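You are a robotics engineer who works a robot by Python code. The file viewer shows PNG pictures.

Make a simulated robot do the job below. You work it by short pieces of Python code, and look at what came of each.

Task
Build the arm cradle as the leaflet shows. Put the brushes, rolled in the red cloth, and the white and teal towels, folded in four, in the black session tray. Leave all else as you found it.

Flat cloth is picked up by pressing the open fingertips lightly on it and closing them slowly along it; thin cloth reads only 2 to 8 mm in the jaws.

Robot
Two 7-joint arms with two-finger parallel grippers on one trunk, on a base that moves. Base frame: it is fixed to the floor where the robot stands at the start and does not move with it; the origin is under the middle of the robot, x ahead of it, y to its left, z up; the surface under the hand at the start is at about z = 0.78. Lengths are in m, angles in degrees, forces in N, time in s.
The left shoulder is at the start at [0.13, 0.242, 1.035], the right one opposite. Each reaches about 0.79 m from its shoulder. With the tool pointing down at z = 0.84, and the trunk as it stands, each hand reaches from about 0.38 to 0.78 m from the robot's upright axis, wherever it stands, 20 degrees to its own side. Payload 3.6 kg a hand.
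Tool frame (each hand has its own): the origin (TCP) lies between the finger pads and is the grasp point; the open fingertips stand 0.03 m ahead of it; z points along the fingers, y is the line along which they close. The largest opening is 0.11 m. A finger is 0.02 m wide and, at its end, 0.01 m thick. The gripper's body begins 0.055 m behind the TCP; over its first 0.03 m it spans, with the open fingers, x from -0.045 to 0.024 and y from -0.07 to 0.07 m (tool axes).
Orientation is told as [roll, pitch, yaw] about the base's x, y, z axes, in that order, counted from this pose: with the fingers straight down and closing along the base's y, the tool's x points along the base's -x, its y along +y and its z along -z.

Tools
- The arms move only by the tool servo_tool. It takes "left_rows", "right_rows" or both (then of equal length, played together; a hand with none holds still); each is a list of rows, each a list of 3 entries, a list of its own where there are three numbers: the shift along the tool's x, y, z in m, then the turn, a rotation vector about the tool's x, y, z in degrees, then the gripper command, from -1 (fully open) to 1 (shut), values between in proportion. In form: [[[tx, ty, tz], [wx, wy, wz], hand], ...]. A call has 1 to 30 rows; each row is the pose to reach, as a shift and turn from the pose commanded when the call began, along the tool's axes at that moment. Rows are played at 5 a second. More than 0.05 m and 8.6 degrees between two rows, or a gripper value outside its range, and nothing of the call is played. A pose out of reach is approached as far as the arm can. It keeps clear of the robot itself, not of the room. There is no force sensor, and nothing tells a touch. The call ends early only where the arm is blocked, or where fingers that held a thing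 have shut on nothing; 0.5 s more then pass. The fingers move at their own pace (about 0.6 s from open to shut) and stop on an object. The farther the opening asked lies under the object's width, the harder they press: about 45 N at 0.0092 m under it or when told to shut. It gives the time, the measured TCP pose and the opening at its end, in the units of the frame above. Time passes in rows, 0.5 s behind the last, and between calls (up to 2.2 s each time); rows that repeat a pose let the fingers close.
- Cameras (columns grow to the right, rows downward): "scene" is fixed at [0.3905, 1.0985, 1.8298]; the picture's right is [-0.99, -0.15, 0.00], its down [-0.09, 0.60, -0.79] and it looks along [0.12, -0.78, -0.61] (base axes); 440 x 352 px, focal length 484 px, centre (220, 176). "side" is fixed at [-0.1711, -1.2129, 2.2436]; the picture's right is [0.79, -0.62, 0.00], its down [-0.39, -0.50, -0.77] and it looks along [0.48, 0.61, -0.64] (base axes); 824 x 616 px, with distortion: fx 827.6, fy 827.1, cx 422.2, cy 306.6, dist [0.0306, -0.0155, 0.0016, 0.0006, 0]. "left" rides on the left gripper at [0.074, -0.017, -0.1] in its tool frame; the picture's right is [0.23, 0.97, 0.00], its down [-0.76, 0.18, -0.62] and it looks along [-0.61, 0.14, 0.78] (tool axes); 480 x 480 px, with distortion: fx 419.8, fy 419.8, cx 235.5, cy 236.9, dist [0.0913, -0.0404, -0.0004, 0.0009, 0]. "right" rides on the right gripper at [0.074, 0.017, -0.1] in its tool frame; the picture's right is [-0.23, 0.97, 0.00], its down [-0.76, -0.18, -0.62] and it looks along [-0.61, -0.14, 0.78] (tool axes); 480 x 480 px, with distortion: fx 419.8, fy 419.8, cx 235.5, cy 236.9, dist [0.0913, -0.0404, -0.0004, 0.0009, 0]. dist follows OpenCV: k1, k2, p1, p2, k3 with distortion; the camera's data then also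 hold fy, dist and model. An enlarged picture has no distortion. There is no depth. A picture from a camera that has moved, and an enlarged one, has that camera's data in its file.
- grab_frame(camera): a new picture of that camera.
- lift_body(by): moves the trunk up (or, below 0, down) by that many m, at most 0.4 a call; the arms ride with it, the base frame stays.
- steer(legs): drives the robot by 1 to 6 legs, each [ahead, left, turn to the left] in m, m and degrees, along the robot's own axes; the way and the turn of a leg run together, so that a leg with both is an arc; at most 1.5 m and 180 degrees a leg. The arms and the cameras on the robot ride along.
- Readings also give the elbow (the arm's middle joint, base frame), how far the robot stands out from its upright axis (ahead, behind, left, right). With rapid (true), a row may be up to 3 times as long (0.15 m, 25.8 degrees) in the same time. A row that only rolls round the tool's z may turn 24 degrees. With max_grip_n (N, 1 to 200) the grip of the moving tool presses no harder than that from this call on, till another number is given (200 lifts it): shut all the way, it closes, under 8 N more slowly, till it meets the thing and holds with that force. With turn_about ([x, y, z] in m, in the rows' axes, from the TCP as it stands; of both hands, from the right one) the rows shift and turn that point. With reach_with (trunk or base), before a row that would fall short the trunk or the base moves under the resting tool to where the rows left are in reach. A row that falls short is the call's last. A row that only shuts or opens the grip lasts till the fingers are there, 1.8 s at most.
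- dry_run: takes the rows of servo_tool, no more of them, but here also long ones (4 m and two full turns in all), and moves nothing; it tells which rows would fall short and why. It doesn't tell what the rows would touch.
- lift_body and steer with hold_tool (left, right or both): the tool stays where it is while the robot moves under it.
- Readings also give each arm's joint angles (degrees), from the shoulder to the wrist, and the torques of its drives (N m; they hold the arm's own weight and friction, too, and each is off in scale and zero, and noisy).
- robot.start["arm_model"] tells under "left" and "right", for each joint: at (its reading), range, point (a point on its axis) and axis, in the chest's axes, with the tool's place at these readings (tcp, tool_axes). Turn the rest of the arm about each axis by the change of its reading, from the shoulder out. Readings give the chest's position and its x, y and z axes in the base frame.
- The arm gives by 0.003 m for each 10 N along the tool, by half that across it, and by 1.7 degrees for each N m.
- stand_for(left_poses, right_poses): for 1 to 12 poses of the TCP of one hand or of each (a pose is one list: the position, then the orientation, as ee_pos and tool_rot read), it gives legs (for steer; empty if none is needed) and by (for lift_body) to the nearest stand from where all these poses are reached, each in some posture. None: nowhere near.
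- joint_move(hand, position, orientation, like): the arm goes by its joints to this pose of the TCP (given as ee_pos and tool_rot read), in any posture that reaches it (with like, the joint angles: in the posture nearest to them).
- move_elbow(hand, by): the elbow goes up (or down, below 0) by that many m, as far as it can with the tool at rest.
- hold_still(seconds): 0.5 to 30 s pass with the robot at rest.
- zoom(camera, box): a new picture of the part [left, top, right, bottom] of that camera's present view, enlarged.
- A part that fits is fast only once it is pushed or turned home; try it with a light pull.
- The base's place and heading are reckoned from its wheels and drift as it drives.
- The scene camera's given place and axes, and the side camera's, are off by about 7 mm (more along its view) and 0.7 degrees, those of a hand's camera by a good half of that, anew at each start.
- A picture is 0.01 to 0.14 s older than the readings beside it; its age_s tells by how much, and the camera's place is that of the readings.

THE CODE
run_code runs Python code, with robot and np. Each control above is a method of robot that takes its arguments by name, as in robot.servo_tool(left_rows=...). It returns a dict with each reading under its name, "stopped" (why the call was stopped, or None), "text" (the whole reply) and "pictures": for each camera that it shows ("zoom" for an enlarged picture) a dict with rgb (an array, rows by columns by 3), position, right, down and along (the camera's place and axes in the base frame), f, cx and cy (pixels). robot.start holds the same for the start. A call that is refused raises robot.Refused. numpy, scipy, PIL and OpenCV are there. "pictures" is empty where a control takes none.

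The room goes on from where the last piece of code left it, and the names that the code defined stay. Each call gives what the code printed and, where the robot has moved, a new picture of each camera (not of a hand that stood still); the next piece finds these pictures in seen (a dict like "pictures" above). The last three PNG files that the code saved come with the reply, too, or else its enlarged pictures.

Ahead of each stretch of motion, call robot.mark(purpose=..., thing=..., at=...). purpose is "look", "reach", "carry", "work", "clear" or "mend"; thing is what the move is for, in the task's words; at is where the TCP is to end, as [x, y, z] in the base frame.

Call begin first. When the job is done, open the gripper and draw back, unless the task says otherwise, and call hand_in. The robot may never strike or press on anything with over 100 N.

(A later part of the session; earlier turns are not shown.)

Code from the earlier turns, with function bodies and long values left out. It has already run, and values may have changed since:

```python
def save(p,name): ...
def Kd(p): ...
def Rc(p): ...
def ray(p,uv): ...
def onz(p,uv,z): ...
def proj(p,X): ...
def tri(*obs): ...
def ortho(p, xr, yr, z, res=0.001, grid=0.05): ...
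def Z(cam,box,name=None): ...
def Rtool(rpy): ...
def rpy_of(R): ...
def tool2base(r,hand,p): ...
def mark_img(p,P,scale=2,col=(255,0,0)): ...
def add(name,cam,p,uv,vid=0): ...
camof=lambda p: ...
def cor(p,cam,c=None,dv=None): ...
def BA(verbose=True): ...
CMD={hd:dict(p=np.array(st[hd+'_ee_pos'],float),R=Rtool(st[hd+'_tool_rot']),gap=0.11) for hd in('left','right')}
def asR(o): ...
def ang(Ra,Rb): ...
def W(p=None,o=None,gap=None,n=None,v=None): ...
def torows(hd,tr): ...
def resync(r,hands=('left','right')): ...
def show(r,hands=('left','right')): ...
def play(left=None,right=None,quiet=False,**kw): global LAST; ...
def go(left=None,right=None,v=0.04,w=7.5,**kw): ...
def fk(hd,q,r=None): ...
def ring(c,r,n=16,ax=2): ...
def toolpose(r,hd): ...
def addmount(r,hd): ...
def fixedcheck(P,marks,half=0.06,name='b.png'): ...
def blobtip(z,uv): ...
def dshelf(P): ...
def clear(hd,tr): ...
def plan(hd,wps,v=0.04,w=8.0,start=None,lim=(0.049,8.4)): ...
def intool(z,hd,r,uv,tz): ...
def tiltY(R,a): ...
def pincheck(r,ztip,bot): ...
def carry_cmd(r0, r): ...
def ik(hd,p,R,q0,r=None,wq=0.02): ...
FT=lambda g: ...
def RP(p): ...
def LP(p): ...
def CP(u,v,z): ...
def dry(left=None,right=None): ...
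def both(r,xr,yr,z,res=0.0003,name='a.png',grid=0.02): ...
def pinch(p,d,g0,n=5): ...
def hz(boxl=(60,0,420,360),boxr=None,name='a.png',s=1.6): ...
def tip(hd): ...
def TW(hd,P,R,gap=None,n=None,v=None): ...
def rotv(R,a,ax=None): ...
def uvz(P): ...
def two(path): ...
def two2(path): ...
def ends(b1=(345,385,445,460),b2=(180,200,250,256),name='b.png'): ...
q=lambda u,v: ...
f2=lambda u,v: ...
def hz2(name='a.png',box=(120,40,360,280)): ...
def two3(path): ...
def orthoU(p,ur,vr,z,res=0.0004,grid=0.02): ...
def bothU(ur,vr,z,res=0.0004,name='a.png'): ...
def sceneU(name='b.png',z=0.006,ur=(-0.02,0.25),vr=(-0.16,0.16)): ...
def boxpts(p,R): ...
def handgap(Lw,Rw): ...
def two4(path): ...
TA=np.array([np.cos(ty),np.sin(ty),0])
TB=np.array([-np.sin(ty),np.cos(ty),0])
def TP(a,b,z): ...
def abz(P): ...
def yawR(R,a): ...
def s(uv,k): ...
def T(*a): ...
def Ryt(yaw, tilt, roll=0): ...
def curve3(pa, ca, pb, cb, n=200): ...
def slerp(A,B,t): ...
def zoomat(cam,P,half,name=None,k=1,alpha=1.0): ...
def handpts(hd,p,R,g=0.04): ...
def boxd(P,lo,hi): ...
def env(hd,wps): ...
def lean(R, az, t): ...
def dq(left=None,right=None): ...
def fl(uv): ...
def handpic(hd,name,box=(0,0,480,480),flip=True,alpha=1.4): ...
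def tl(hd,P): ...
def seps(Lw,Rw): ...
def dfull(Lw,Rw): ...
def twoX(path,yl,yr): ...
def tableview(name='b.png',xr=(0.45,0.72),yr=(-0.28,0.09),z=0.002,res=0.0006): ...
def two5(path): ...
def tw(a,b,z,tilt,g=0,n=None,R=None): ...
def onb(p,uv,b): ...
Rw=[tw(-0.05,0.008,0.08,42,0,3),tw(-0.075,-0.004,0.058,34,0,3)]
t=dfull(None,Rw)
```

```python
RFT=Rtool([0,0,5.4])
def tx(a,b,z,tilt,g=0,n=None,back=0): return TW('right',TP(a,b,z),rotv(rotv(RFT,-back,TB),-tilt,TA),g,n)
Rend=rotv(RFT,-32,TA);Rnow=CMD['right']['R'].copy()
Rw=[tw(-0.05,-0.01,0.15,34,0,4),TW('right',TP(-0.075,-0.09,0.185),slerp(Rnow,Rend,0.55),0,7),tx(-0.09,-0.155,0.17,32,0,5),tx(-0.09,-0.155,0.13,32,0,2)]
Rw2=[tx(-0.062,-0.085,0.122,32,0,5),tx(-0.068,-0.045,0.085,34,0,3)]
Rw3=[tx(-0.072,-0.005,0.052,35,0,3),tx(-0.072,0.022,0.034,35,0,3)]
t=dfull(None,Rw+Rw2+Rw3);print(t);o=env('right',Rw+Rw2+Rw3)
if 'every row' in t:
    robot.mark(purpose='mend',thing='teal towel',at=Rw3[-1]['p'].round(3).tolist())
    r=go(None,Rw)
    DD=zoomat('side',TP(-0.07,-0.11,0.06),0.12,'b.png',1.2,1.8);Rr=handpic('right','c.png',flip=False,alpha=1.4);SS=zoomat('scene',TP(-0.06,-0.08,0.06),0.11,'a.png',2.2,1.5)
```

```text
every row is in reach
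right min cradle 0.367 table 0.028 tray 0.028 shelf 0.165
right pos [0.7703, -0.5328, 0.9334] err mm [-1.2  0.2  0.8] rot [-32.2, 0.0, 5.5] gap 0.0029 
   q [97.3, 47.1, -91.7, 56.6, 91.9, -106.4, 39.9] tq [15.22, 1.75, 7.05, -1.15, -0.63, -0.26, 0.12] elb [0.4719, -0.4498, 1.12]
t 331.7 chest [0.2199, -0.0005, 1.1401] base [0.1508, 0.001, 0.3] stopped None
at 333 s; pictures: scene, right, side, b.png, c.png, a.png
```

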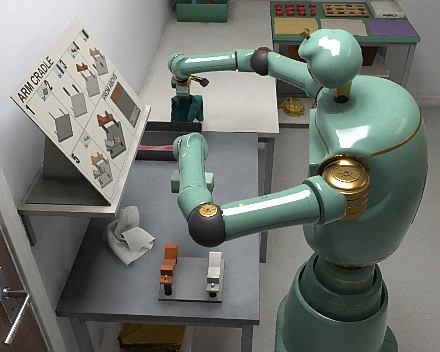

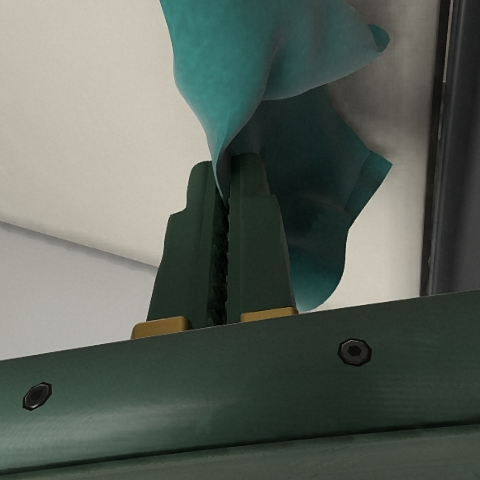

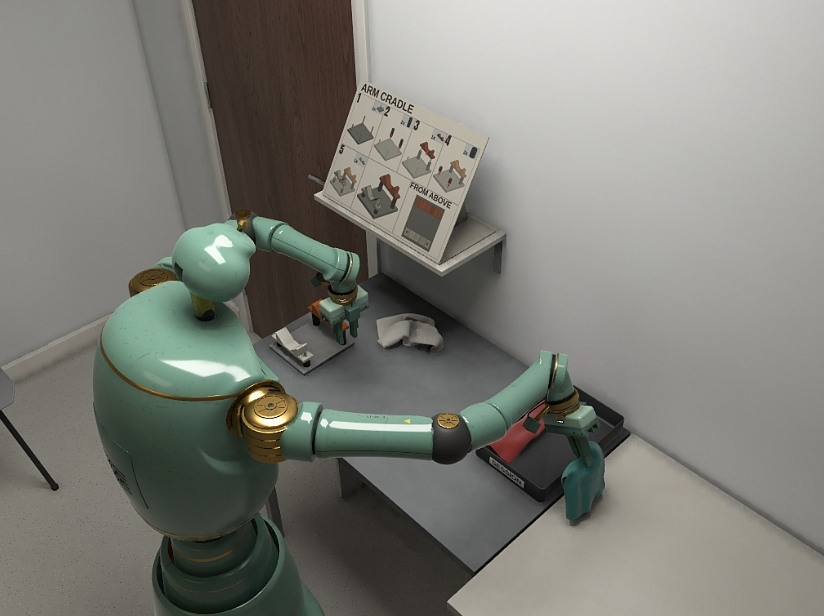

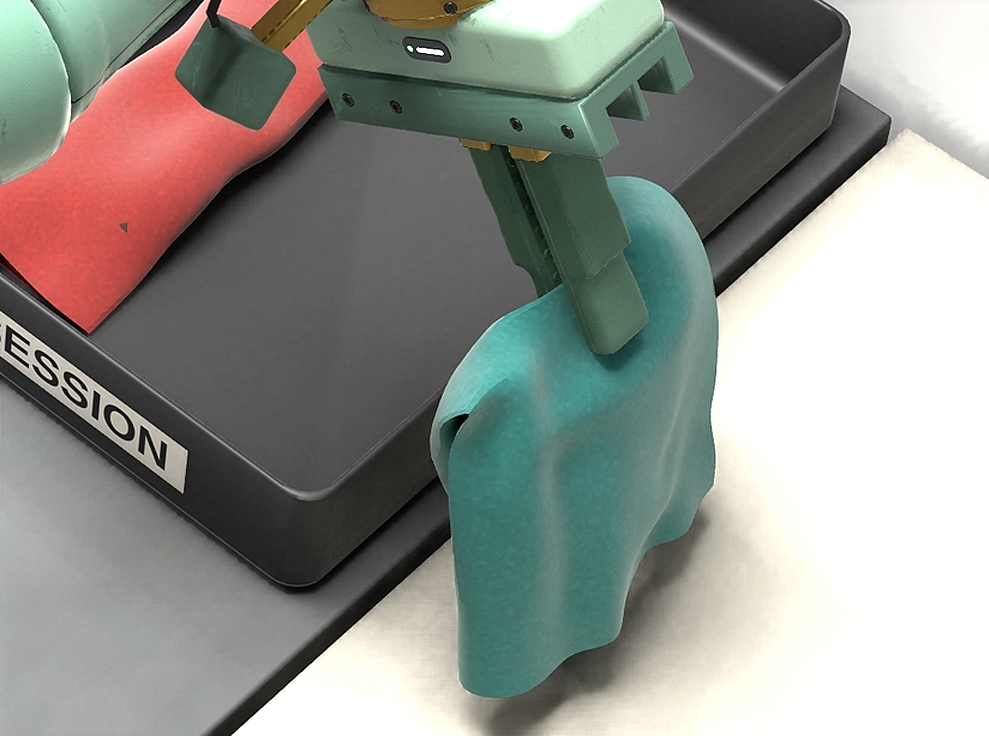

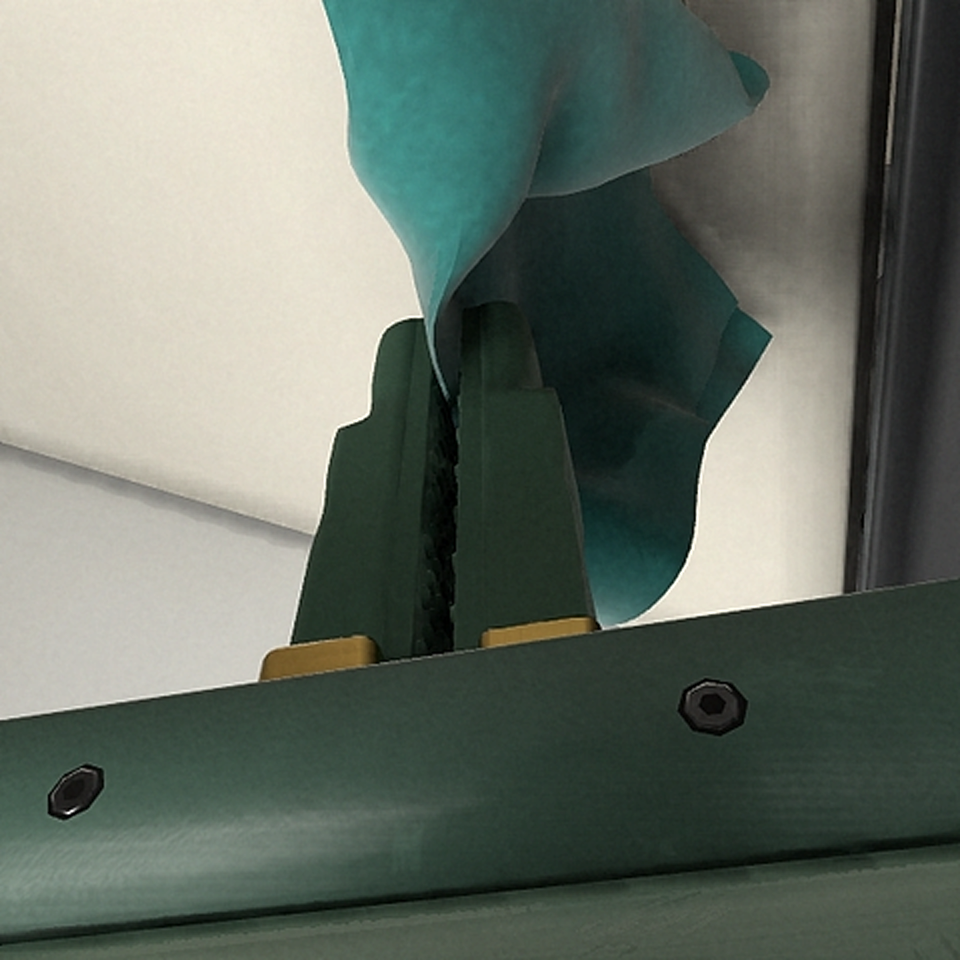

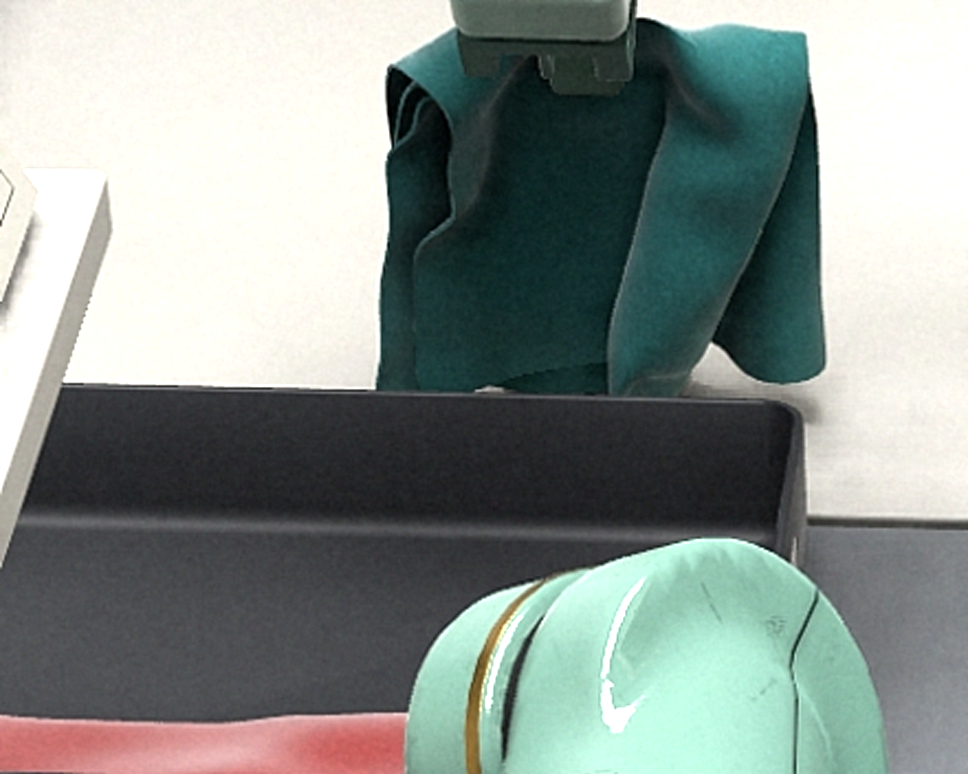

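```python
Rw2=[tx(-0.108,-0.140,0.127,32,0,2),tx(-0.085,-0.120,0.126,32,0,3),tx(-0.058,-0.098,0.124,32,0,3)]
t=dfull(None,Rw2);print(t)
r=go(None,Rw2)
DD=zoomat('side',TP(-0.07,-0.10,0.06),0.10,'b.png',1.2,1.8);Rr=handpic('right','c.png',flip=False,alpha=1.6);SS=zoomat('scene',TP(-0.06,-0.08,0.07),0.08,'a.png',2.2,1.7)
```

```text
every row is in reach
right pos [0.7972, -0.4726, 0.9273] err mm [-0.8  0.6  0.7] rot [-32.2, 0.0, 5.5] gap 0.0029 
   q [96.7, 38.2, -91.3, 52.0, 93.0, -109.3, 45.1] tq [16.57, 1.65, 6.43, -0.89, -0.75, -0.23, 0.18] elb [0.501, -0.4119, 1.1161]
t 335.3 chest [0.22, -0.0005, 1.1401] base [0.1508, 0.001, 0.3] stopped None
at 336 s; pictures: scene, right, side, b.png, c.png, a.png
```

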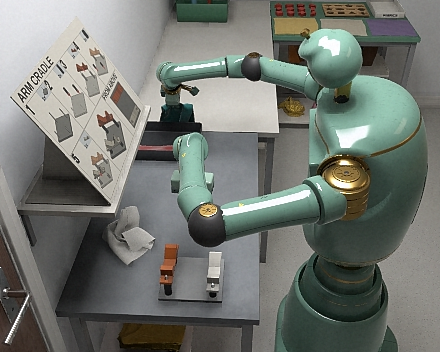

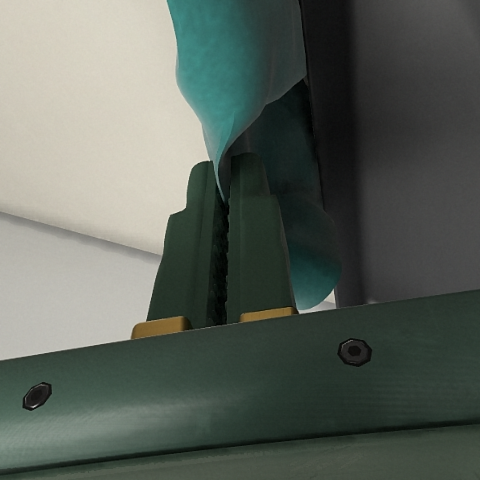

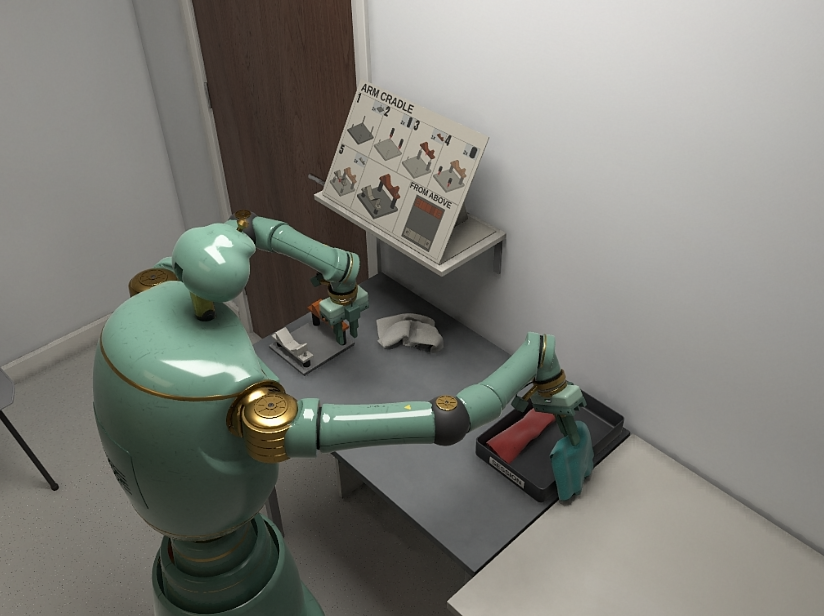

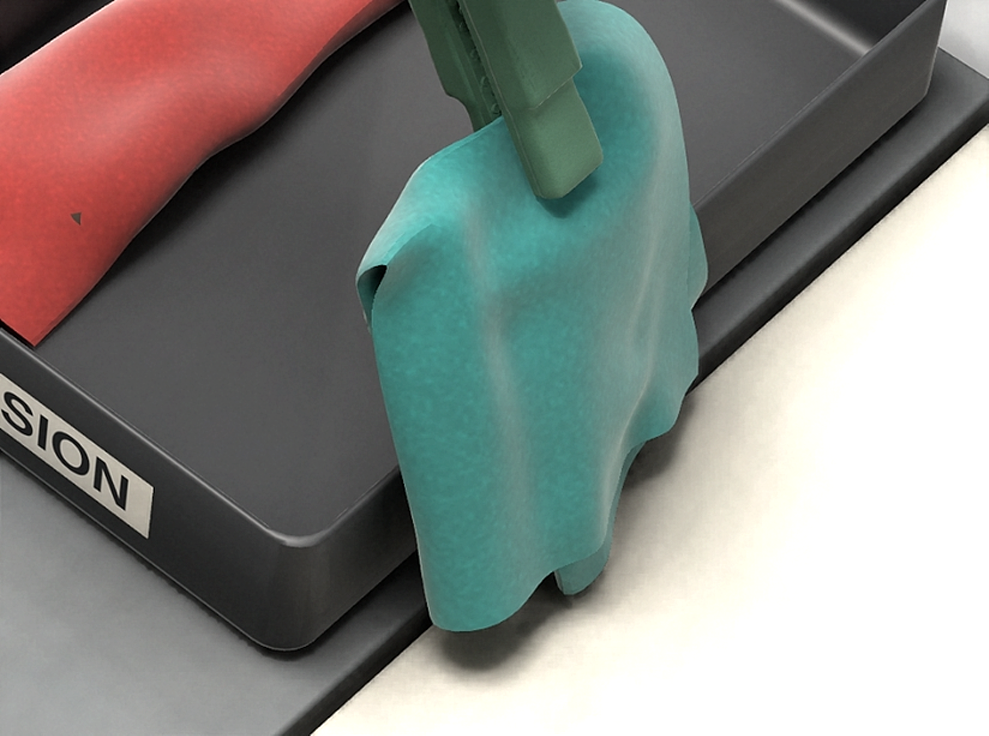

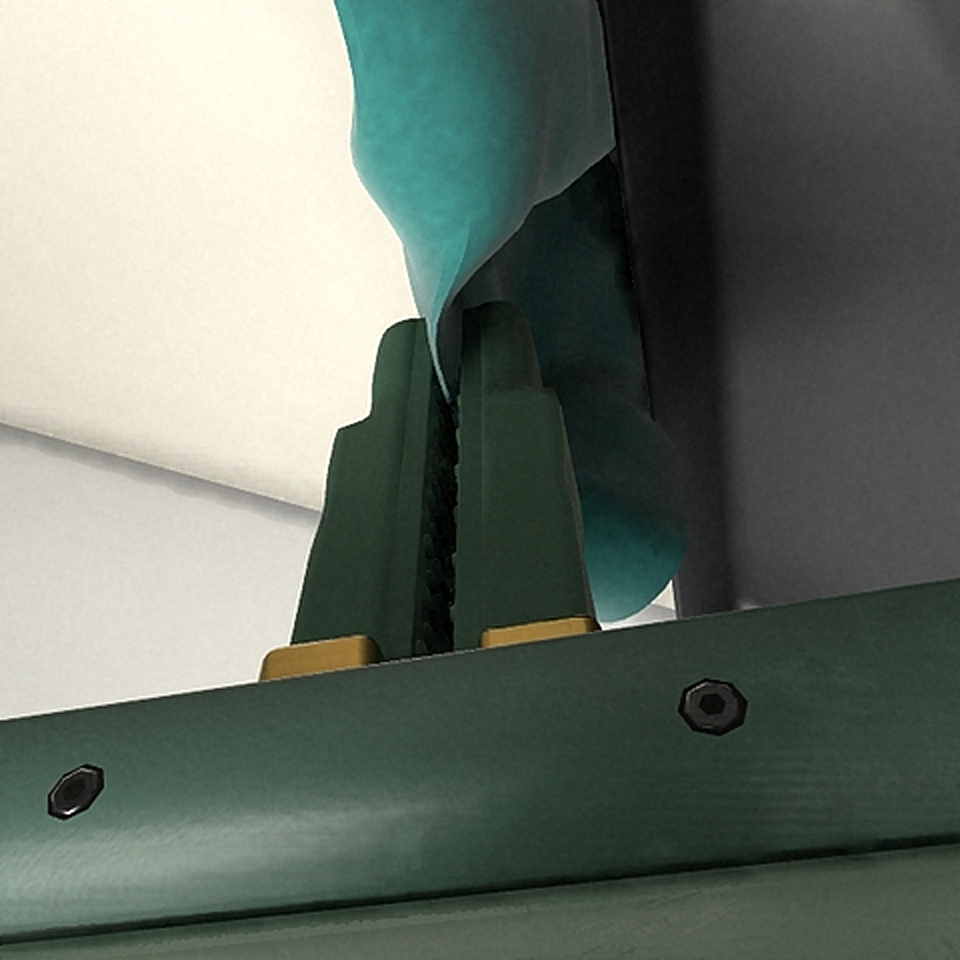

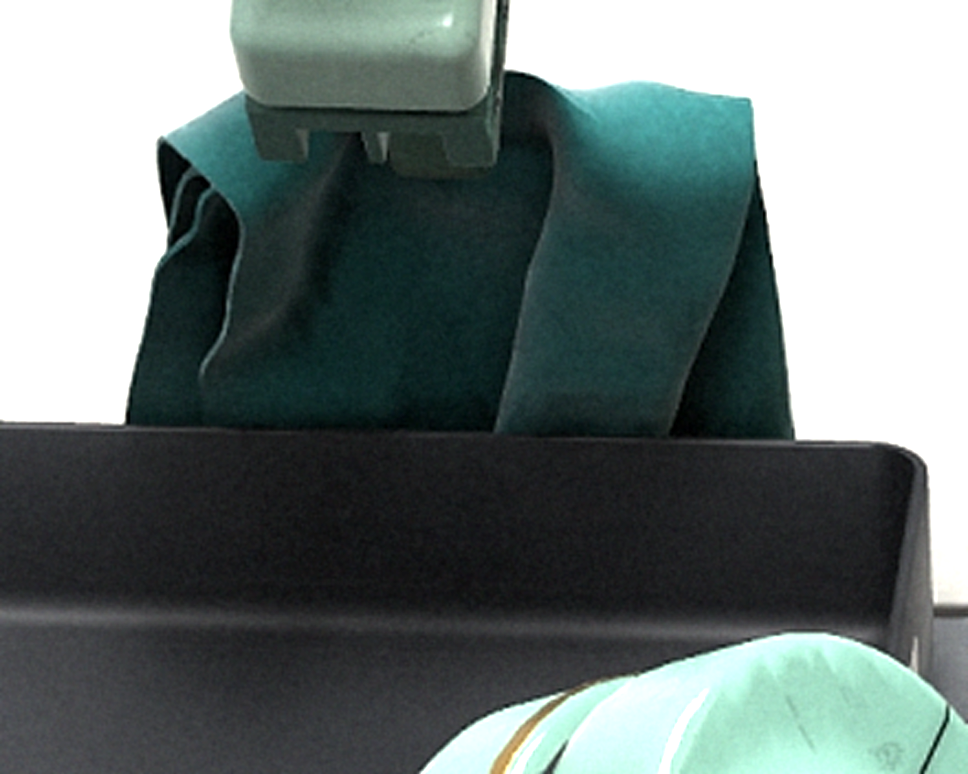

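```python
Rw2=[tx(-0.035,-0.080,0.122,34,0,3,back=16),tx(-0.035,-0.045,0.092,36,0,3,back=12)]
t=dfull(None,Rw2);print(t);o=env('right',Rw2)
if 'every row' in t:
    r=go(None,Rw2)
    DD=zoomat('side',TP(-0.05,-0.08,0.06),0.10,'b.png',1.2,1.8);Rr=handpic('right','c.png',flip=False,alpha=1.6);SS=zoomat('scene',TP(-0.05,-0.07,0.06),0.08,'a.png',2.2,1.7)
```

```text
every row is in reach
right min cradle 0.446 table 0.084 tray 0.060 shelf 0.187
right pos [0.8088, -0.4172, 0.8932] err mm [-0.8  0.3  0.3] rot [-36.4, -9.7, 12.6] gap 0.0029 
   q [93.3, 39.6, -94.6, 66.9, 80.8, -99.3, 55.1] tq [15.62, 1.75, 7.66, -0.87, -0.67, -0.3, 0.1] elb [0.4953, -0.418, 1.101]
t 337.1 chest [0.2197, -0.0001, 1.1414] base [0.1508, 0.001, 0.3] stopped None
at 337 s; pictures: scene, right, side, b.png, c.png, a.png
```

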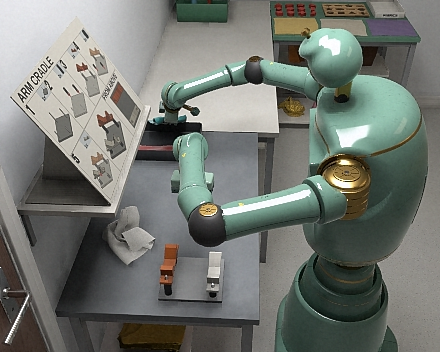

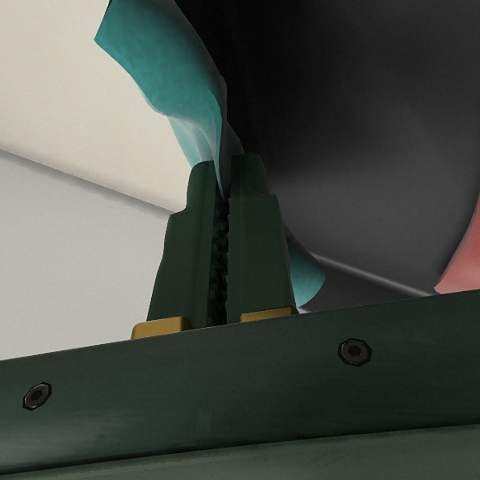

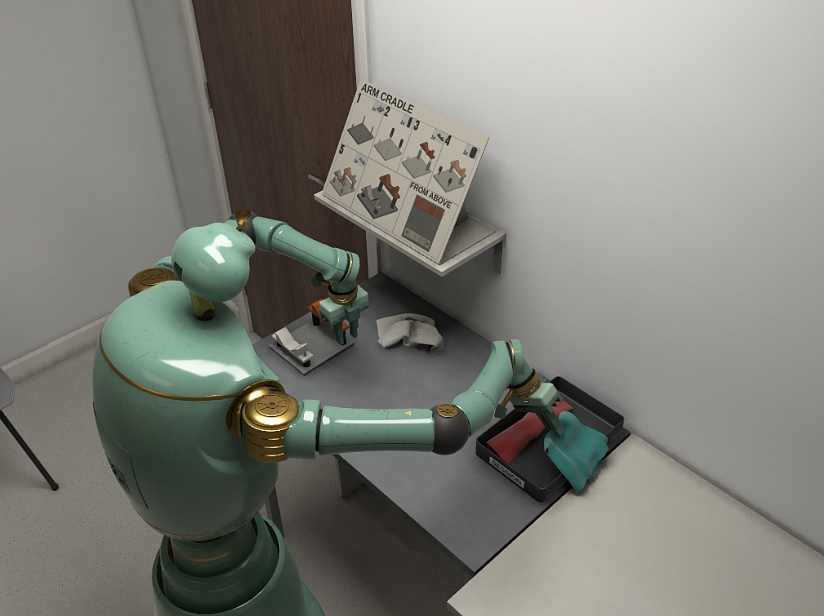

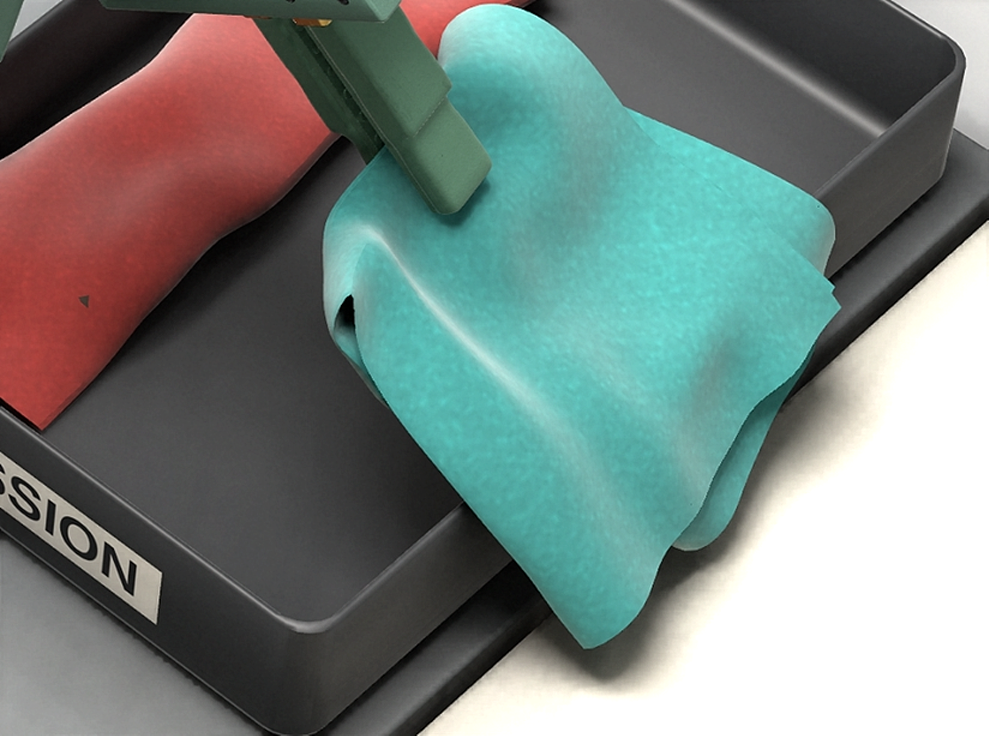

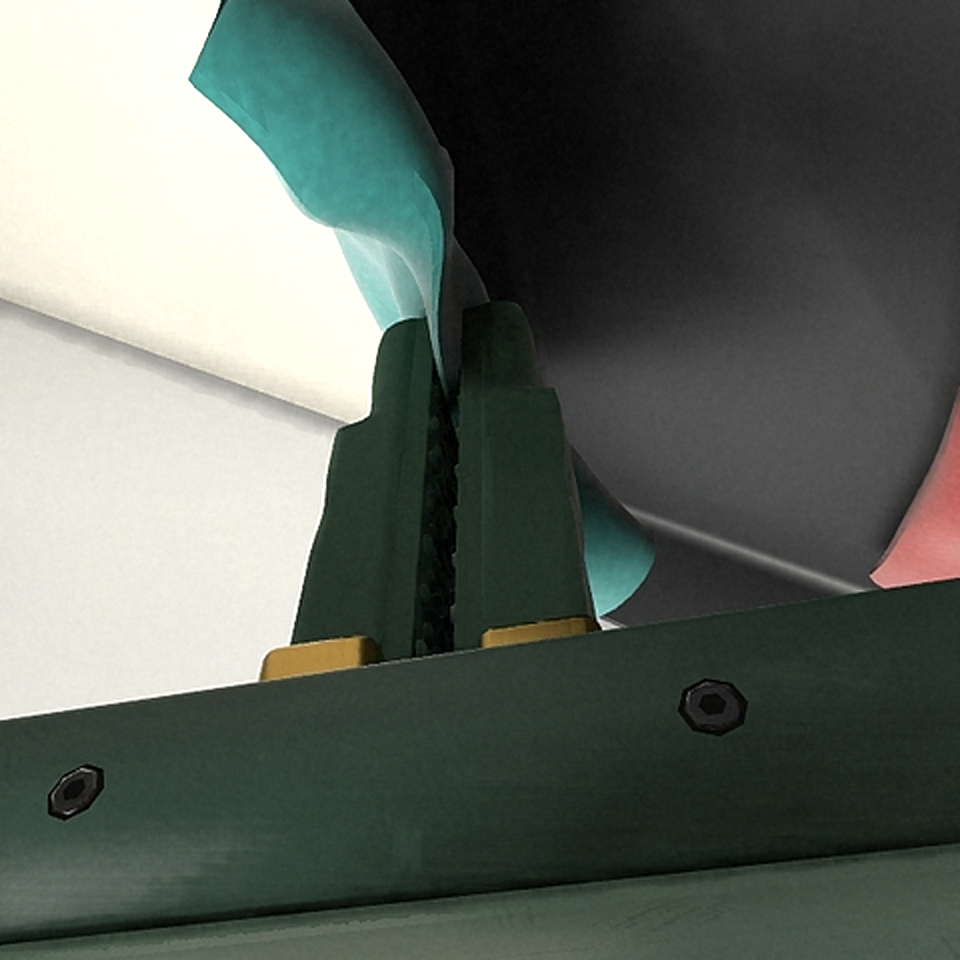

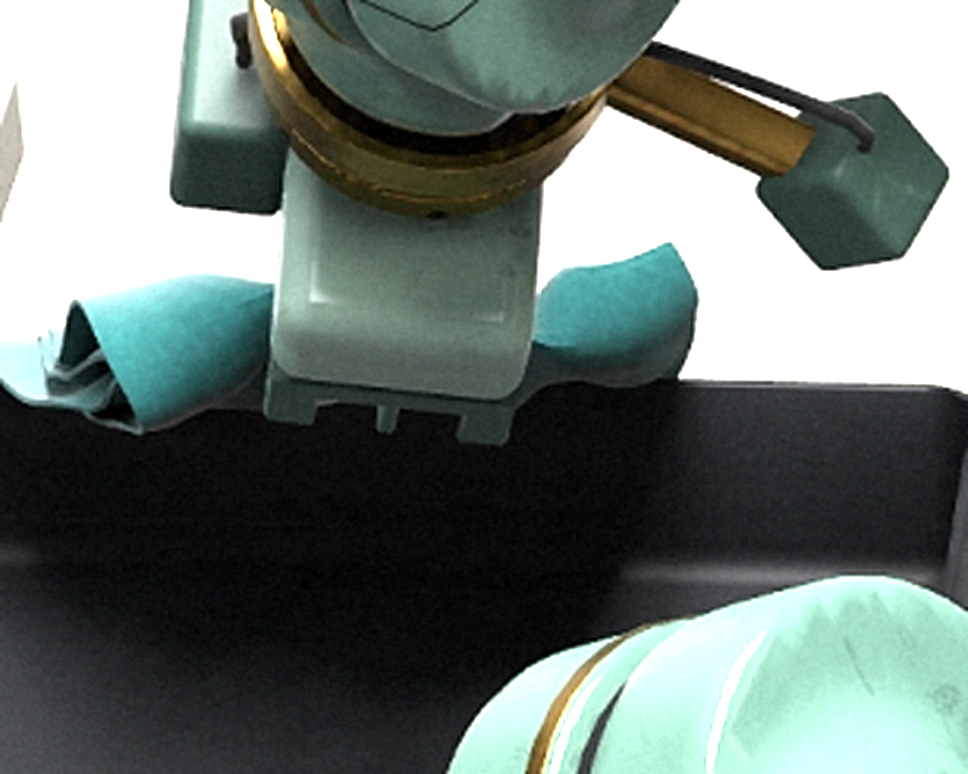

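```python
Rw2=[tx(-0.015,-0.045,0.088,36,0,2,back=24),tx(0.058,-0.040,0.085,36,0,5,back=26)]
t=dfull(None,Rw2);print(t);o=env('right',Rw2)
if 'every row' in t:
    r=go(None,Rw2)
    DD=zoomat('side',TP(0.03,-0.08,0.06),0.10,'b.png',1.2,1.8);Rr=handpic('right','c.png',flip=False,alpha=1.6);SS=zoomat('scene',TP(0.0,-0.07,0.06),0.08,'a.png',2.2,1.7)
```

```text
every row is in reach
right min cradle 0.446 table 0.076 tray 0.055 shelf 0.193
right pos [0.8935, -0.4056, 0.8843] err mm [-1.4  0.2  0.3] rot [-38.9, -20.9, 21.2] gap 0.0029 
   q [90.1, 28.2, -91.6, 44.0, 65.4, -72.8, 38.1] tq [17.12, 1.43, 5.71, -0.73, -0.8, 0.01, 0.15] elb [0.522, -0.364, 1.082]
t 339.3 chest [0.2195, -0.0001, 1.1415] base [0.1508, 0.001, 0.3] stopped None
at 339 s; pictures: scene, right, side, b.png, c.png, a.png
```

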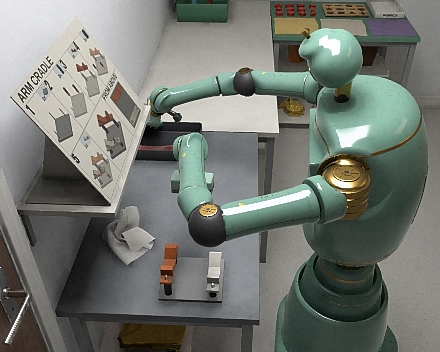

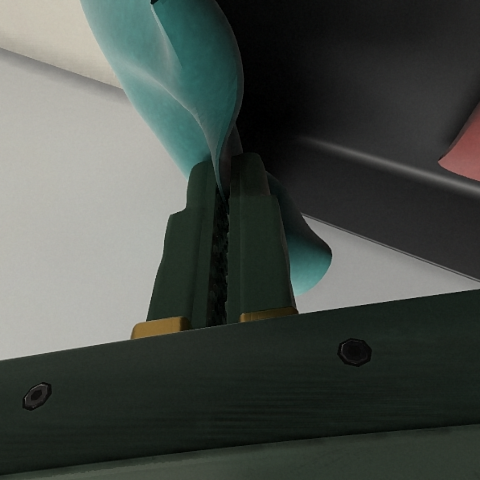

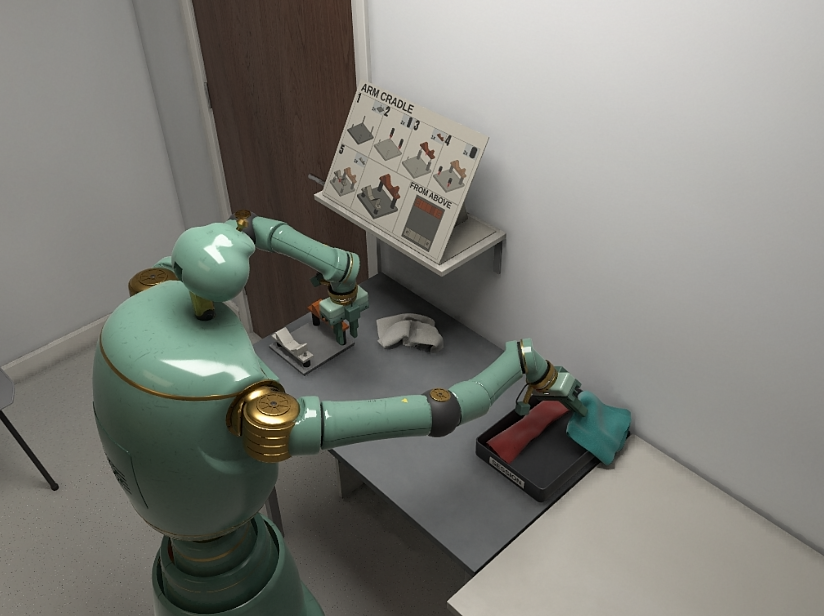

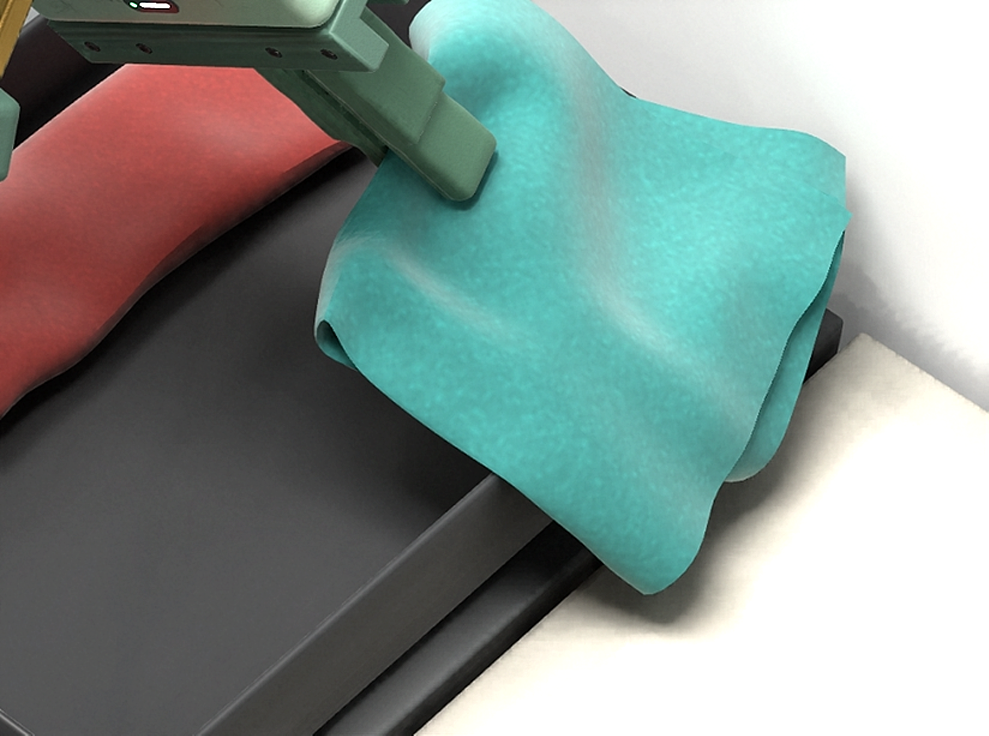

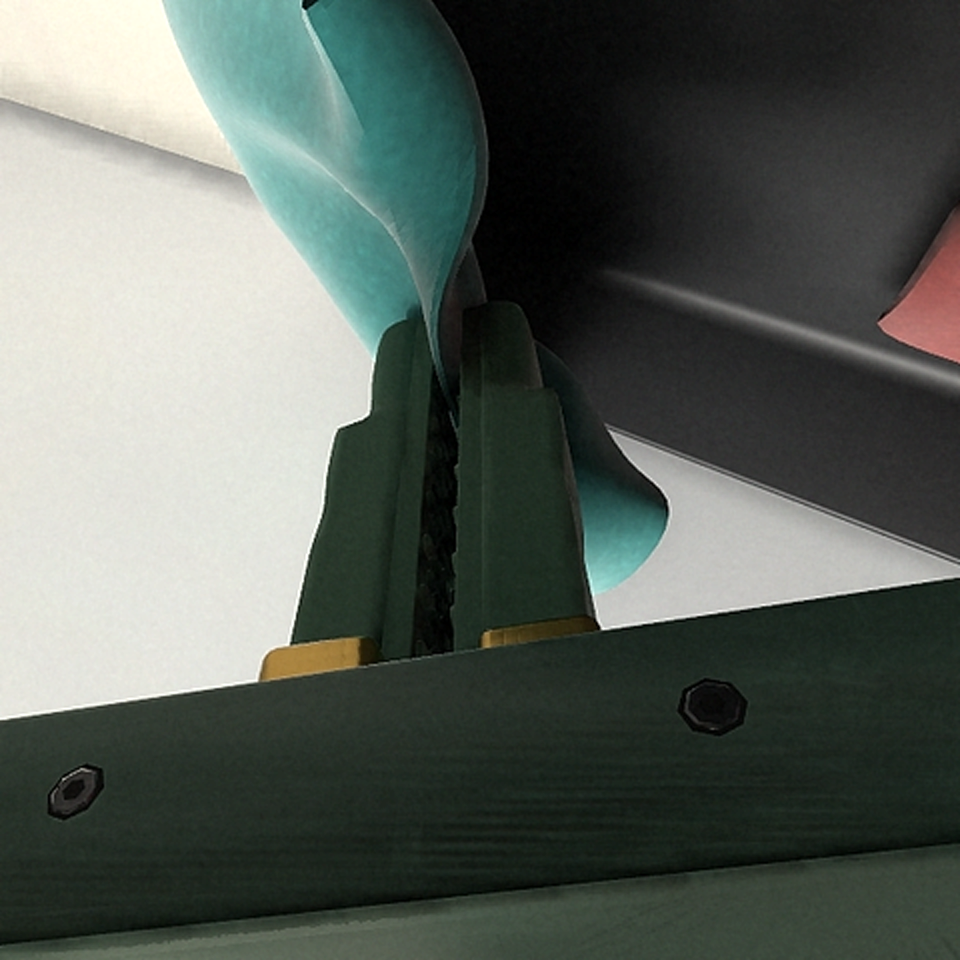

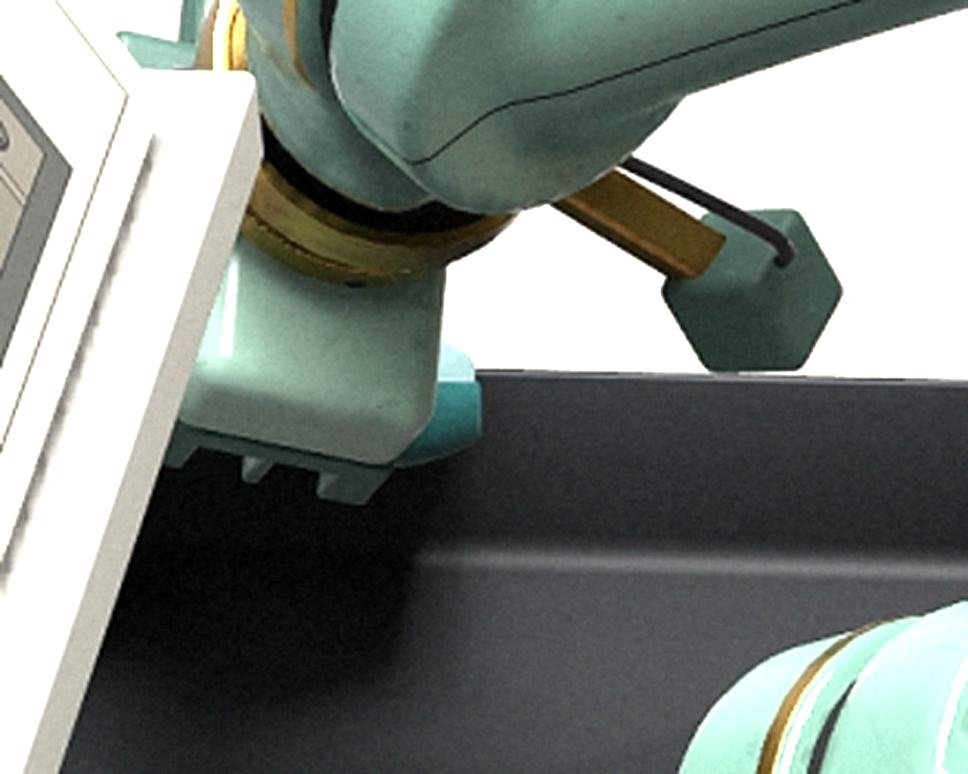

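```python
Rw=[tx(0.03,-0.03,0.15,34,0,3,back=16),tx(-0.02,0.04,0.185,31,0,4,back=6),tx(-0.07,0.15,0.175,28,0,5,back=3),tx(-0.07,0.155,0.13,28,0,2,back=3)]
Rw2=[tx(-0.07,0.08,0.122,22,0,4,back=3),tx(-0.07,0.02,0.088,12,0,4,back=4)]
Rw3=[tx(-0.07,-0.03,0.058,2,0,3,back=6),tx(-0.07,-0.064,0.026,-8,0,3,back=8)]
t=dfull(None,Rw+Rw2+Rw3);print(t);o=env('right',Rw+Rw2+Rw3);print(handgap(None,Rw).min())
```

```text
every row is in reach
right min cradle 0.299 table 0.023 tray 0.015 shelf 0.010
0.154
at 339 s; pictures: scene, side
```

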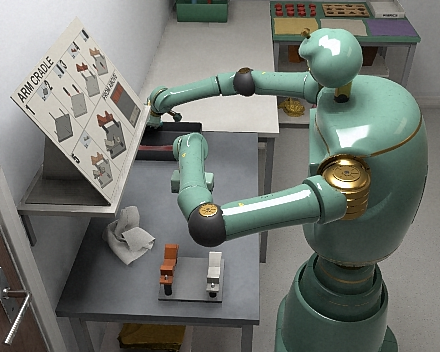

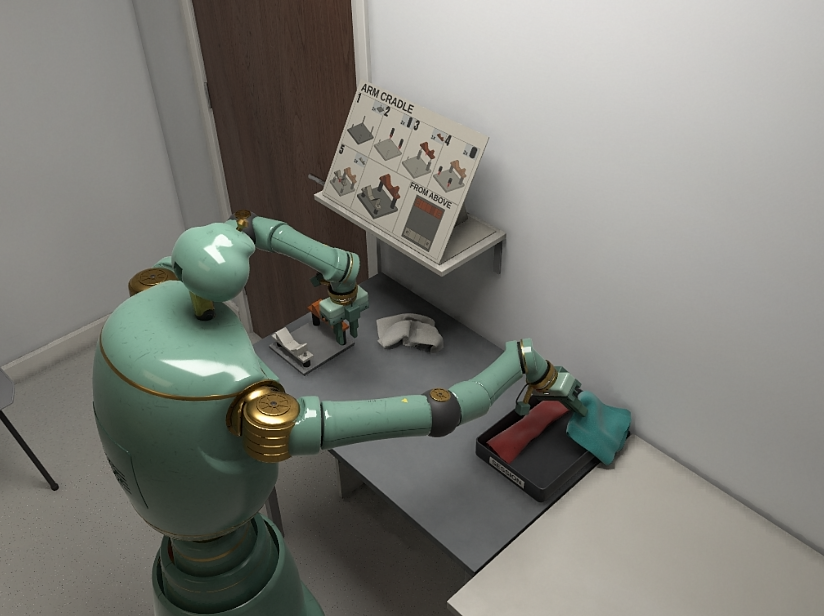

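```python
Rw=[tx(0.03,-0.03,0.15,32,0,3,back=16),tx(-0.03,0.04,0.182,24,0,4,back=8),tx(-0.072,0.145,0.172,15,0,5,back=6),tx(-0.072,0.148,0.13,15,0,2,back=5)]
Rw2=[tx(-0.07,0.08,0.122,15,0,4,back=4),tx(-0.07,0.02,0.088,10,0,4,back=4)]
t=dfull(None,Rw+Rw2+Rw3);print(t);o=env('right',Rw+Rw2+Rw3)
if 'every row' in t and o[:,3].min()>0.035:
    robot.mark(purpose='mend',thing='teal towel',at=Rw3[-1]['p'].round(3).tolist())
    r=go(None,Rw)
    DD=zoomat('side',TP(-0.07,0.12,0.07),0.10,'b.png',1.2,1.8);Rr=handpic('right','c.png',flip=False,alpha=1.6);SS=zoomat('scene',TP(-0.07,0.14,0.07),0.08,'a.png',2.2,1.7)
```

```text
every row is in reach
right min cradle 0.331 table 0.023 tray 0.015 shelf 0.059
right pos [0.7581, -0.2379, 0.9366] err mm [-1.   0.1  0.5] rot [-15.1, -5.1, 6.8] gap 0.0029 
   q [98.9, 32.0, -89.7, 79.2, 112.5, -116.4, 79.5] tq [15.11, 0.06, 7.92, -0.83, -0.32, -0.23, 0.13] elb [0.519, -0.382, 1.1271]
t 342.6 chest [0.2196, -0.0003, 1.1405] base [0.1508, 0.001, 0.3] stopped None
at 344 s; pictures: scene, right, side, b.png, c.png, a.png
```

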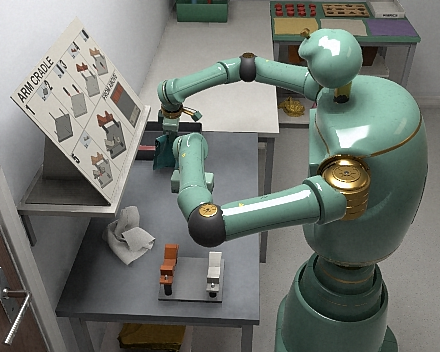

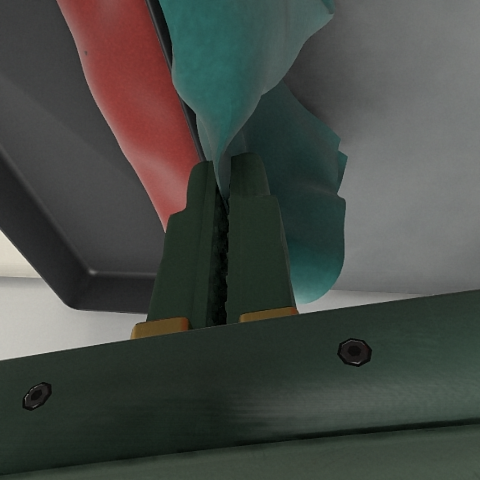

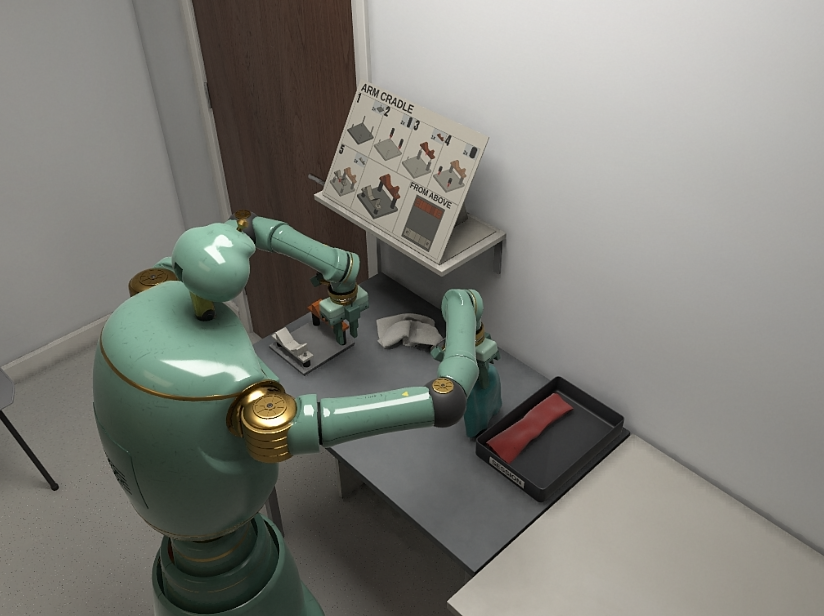

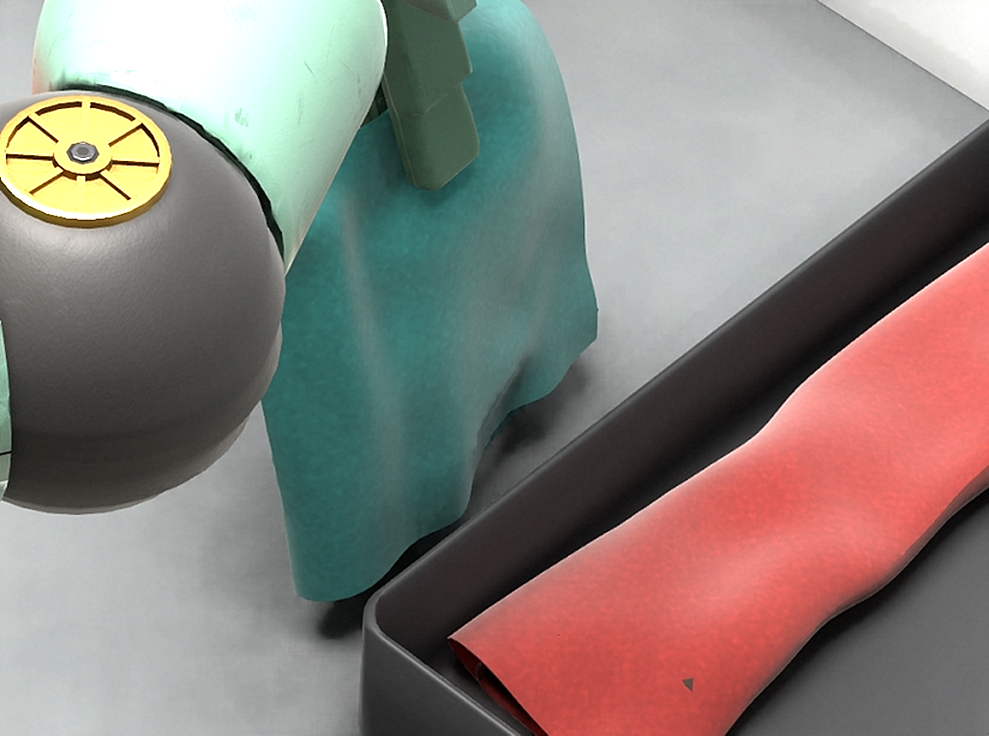

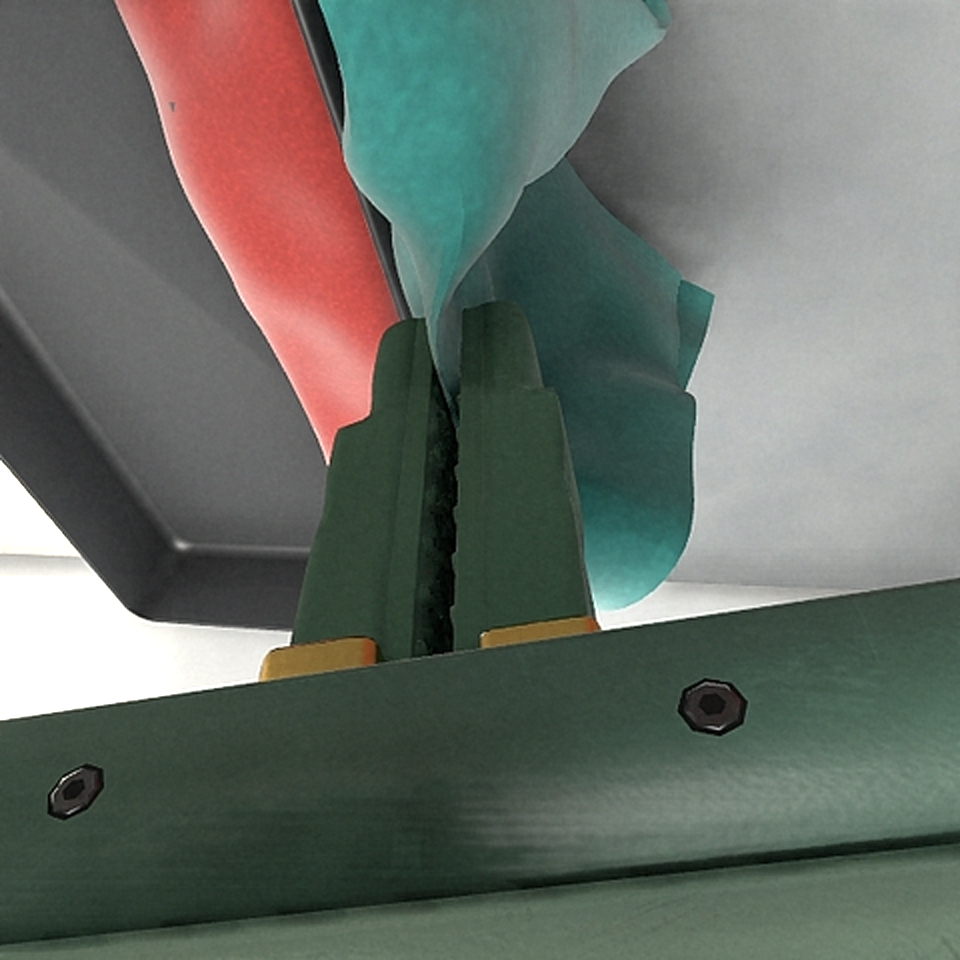

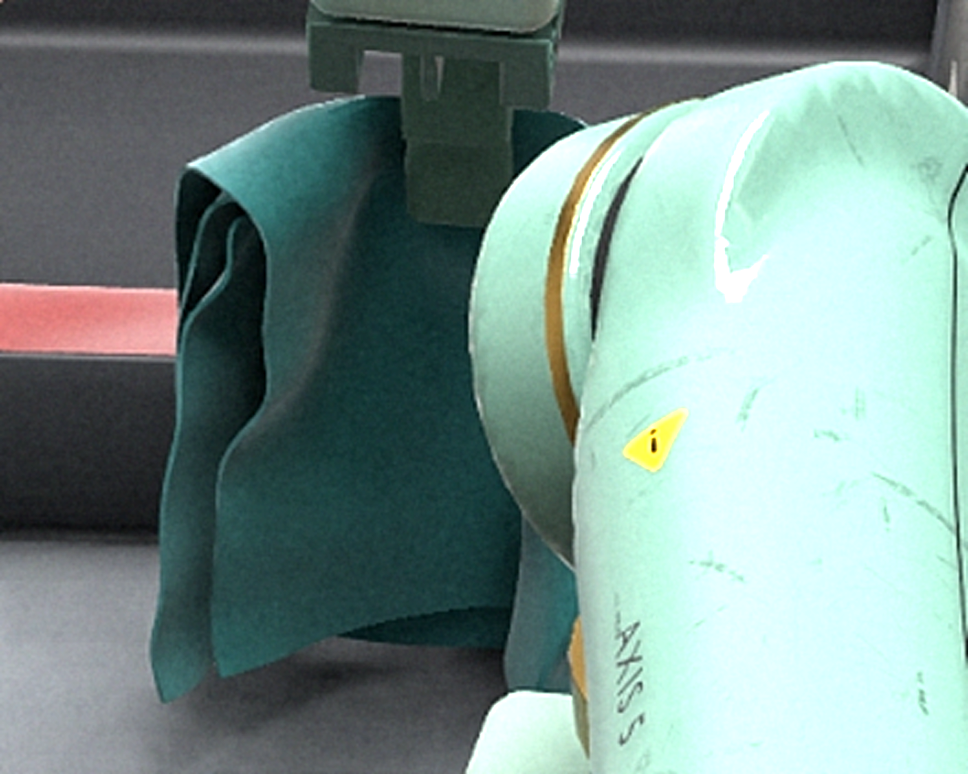

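```python
Rw2=[tx(-0.066,0.08,0.122,15,0,4,back=4),tx(-0.066,0.02,0.088,10,0,4,back=4),tx(-0.067,-0.022,0.062,3,0,3,back=6)]
t=dfull(None,Rw2);print(t)
r=go(None,Rw2)
DD=zoomat('side',TP(-0.07,0.02,0.05),0.10,'b.png',1.2,1.8);Rr=handpic('right','c.png',flip=False,alpha=1.6);SS=zoomat('scene',TP(-0.07,0.03,0.05),0.08,'a.png',2.2,1.5)
```

```text
every row is in reach
right pos [0.7797, -0.4126, 0.8692] err mm [-0.4  0.3  0.2] rot [-3.2, -6.0, 5.8] gap 0.0029 
   q [86.3, 45.2, -77.6, 59.6, 105.5, -97.0, 37.9] tq [15.42, 2.65, 7.11, 0.13, -0.26, -0.05, 0.15] elb [0.472, -0.4429, 1.0819]
t 347.8 chest [0.2198, -0.0002, 1.1405] base [0.1508, 0.001, 0.3] stopped None
at 348 s; pictures: scene, right, side, b.png, c.png, a.png
```

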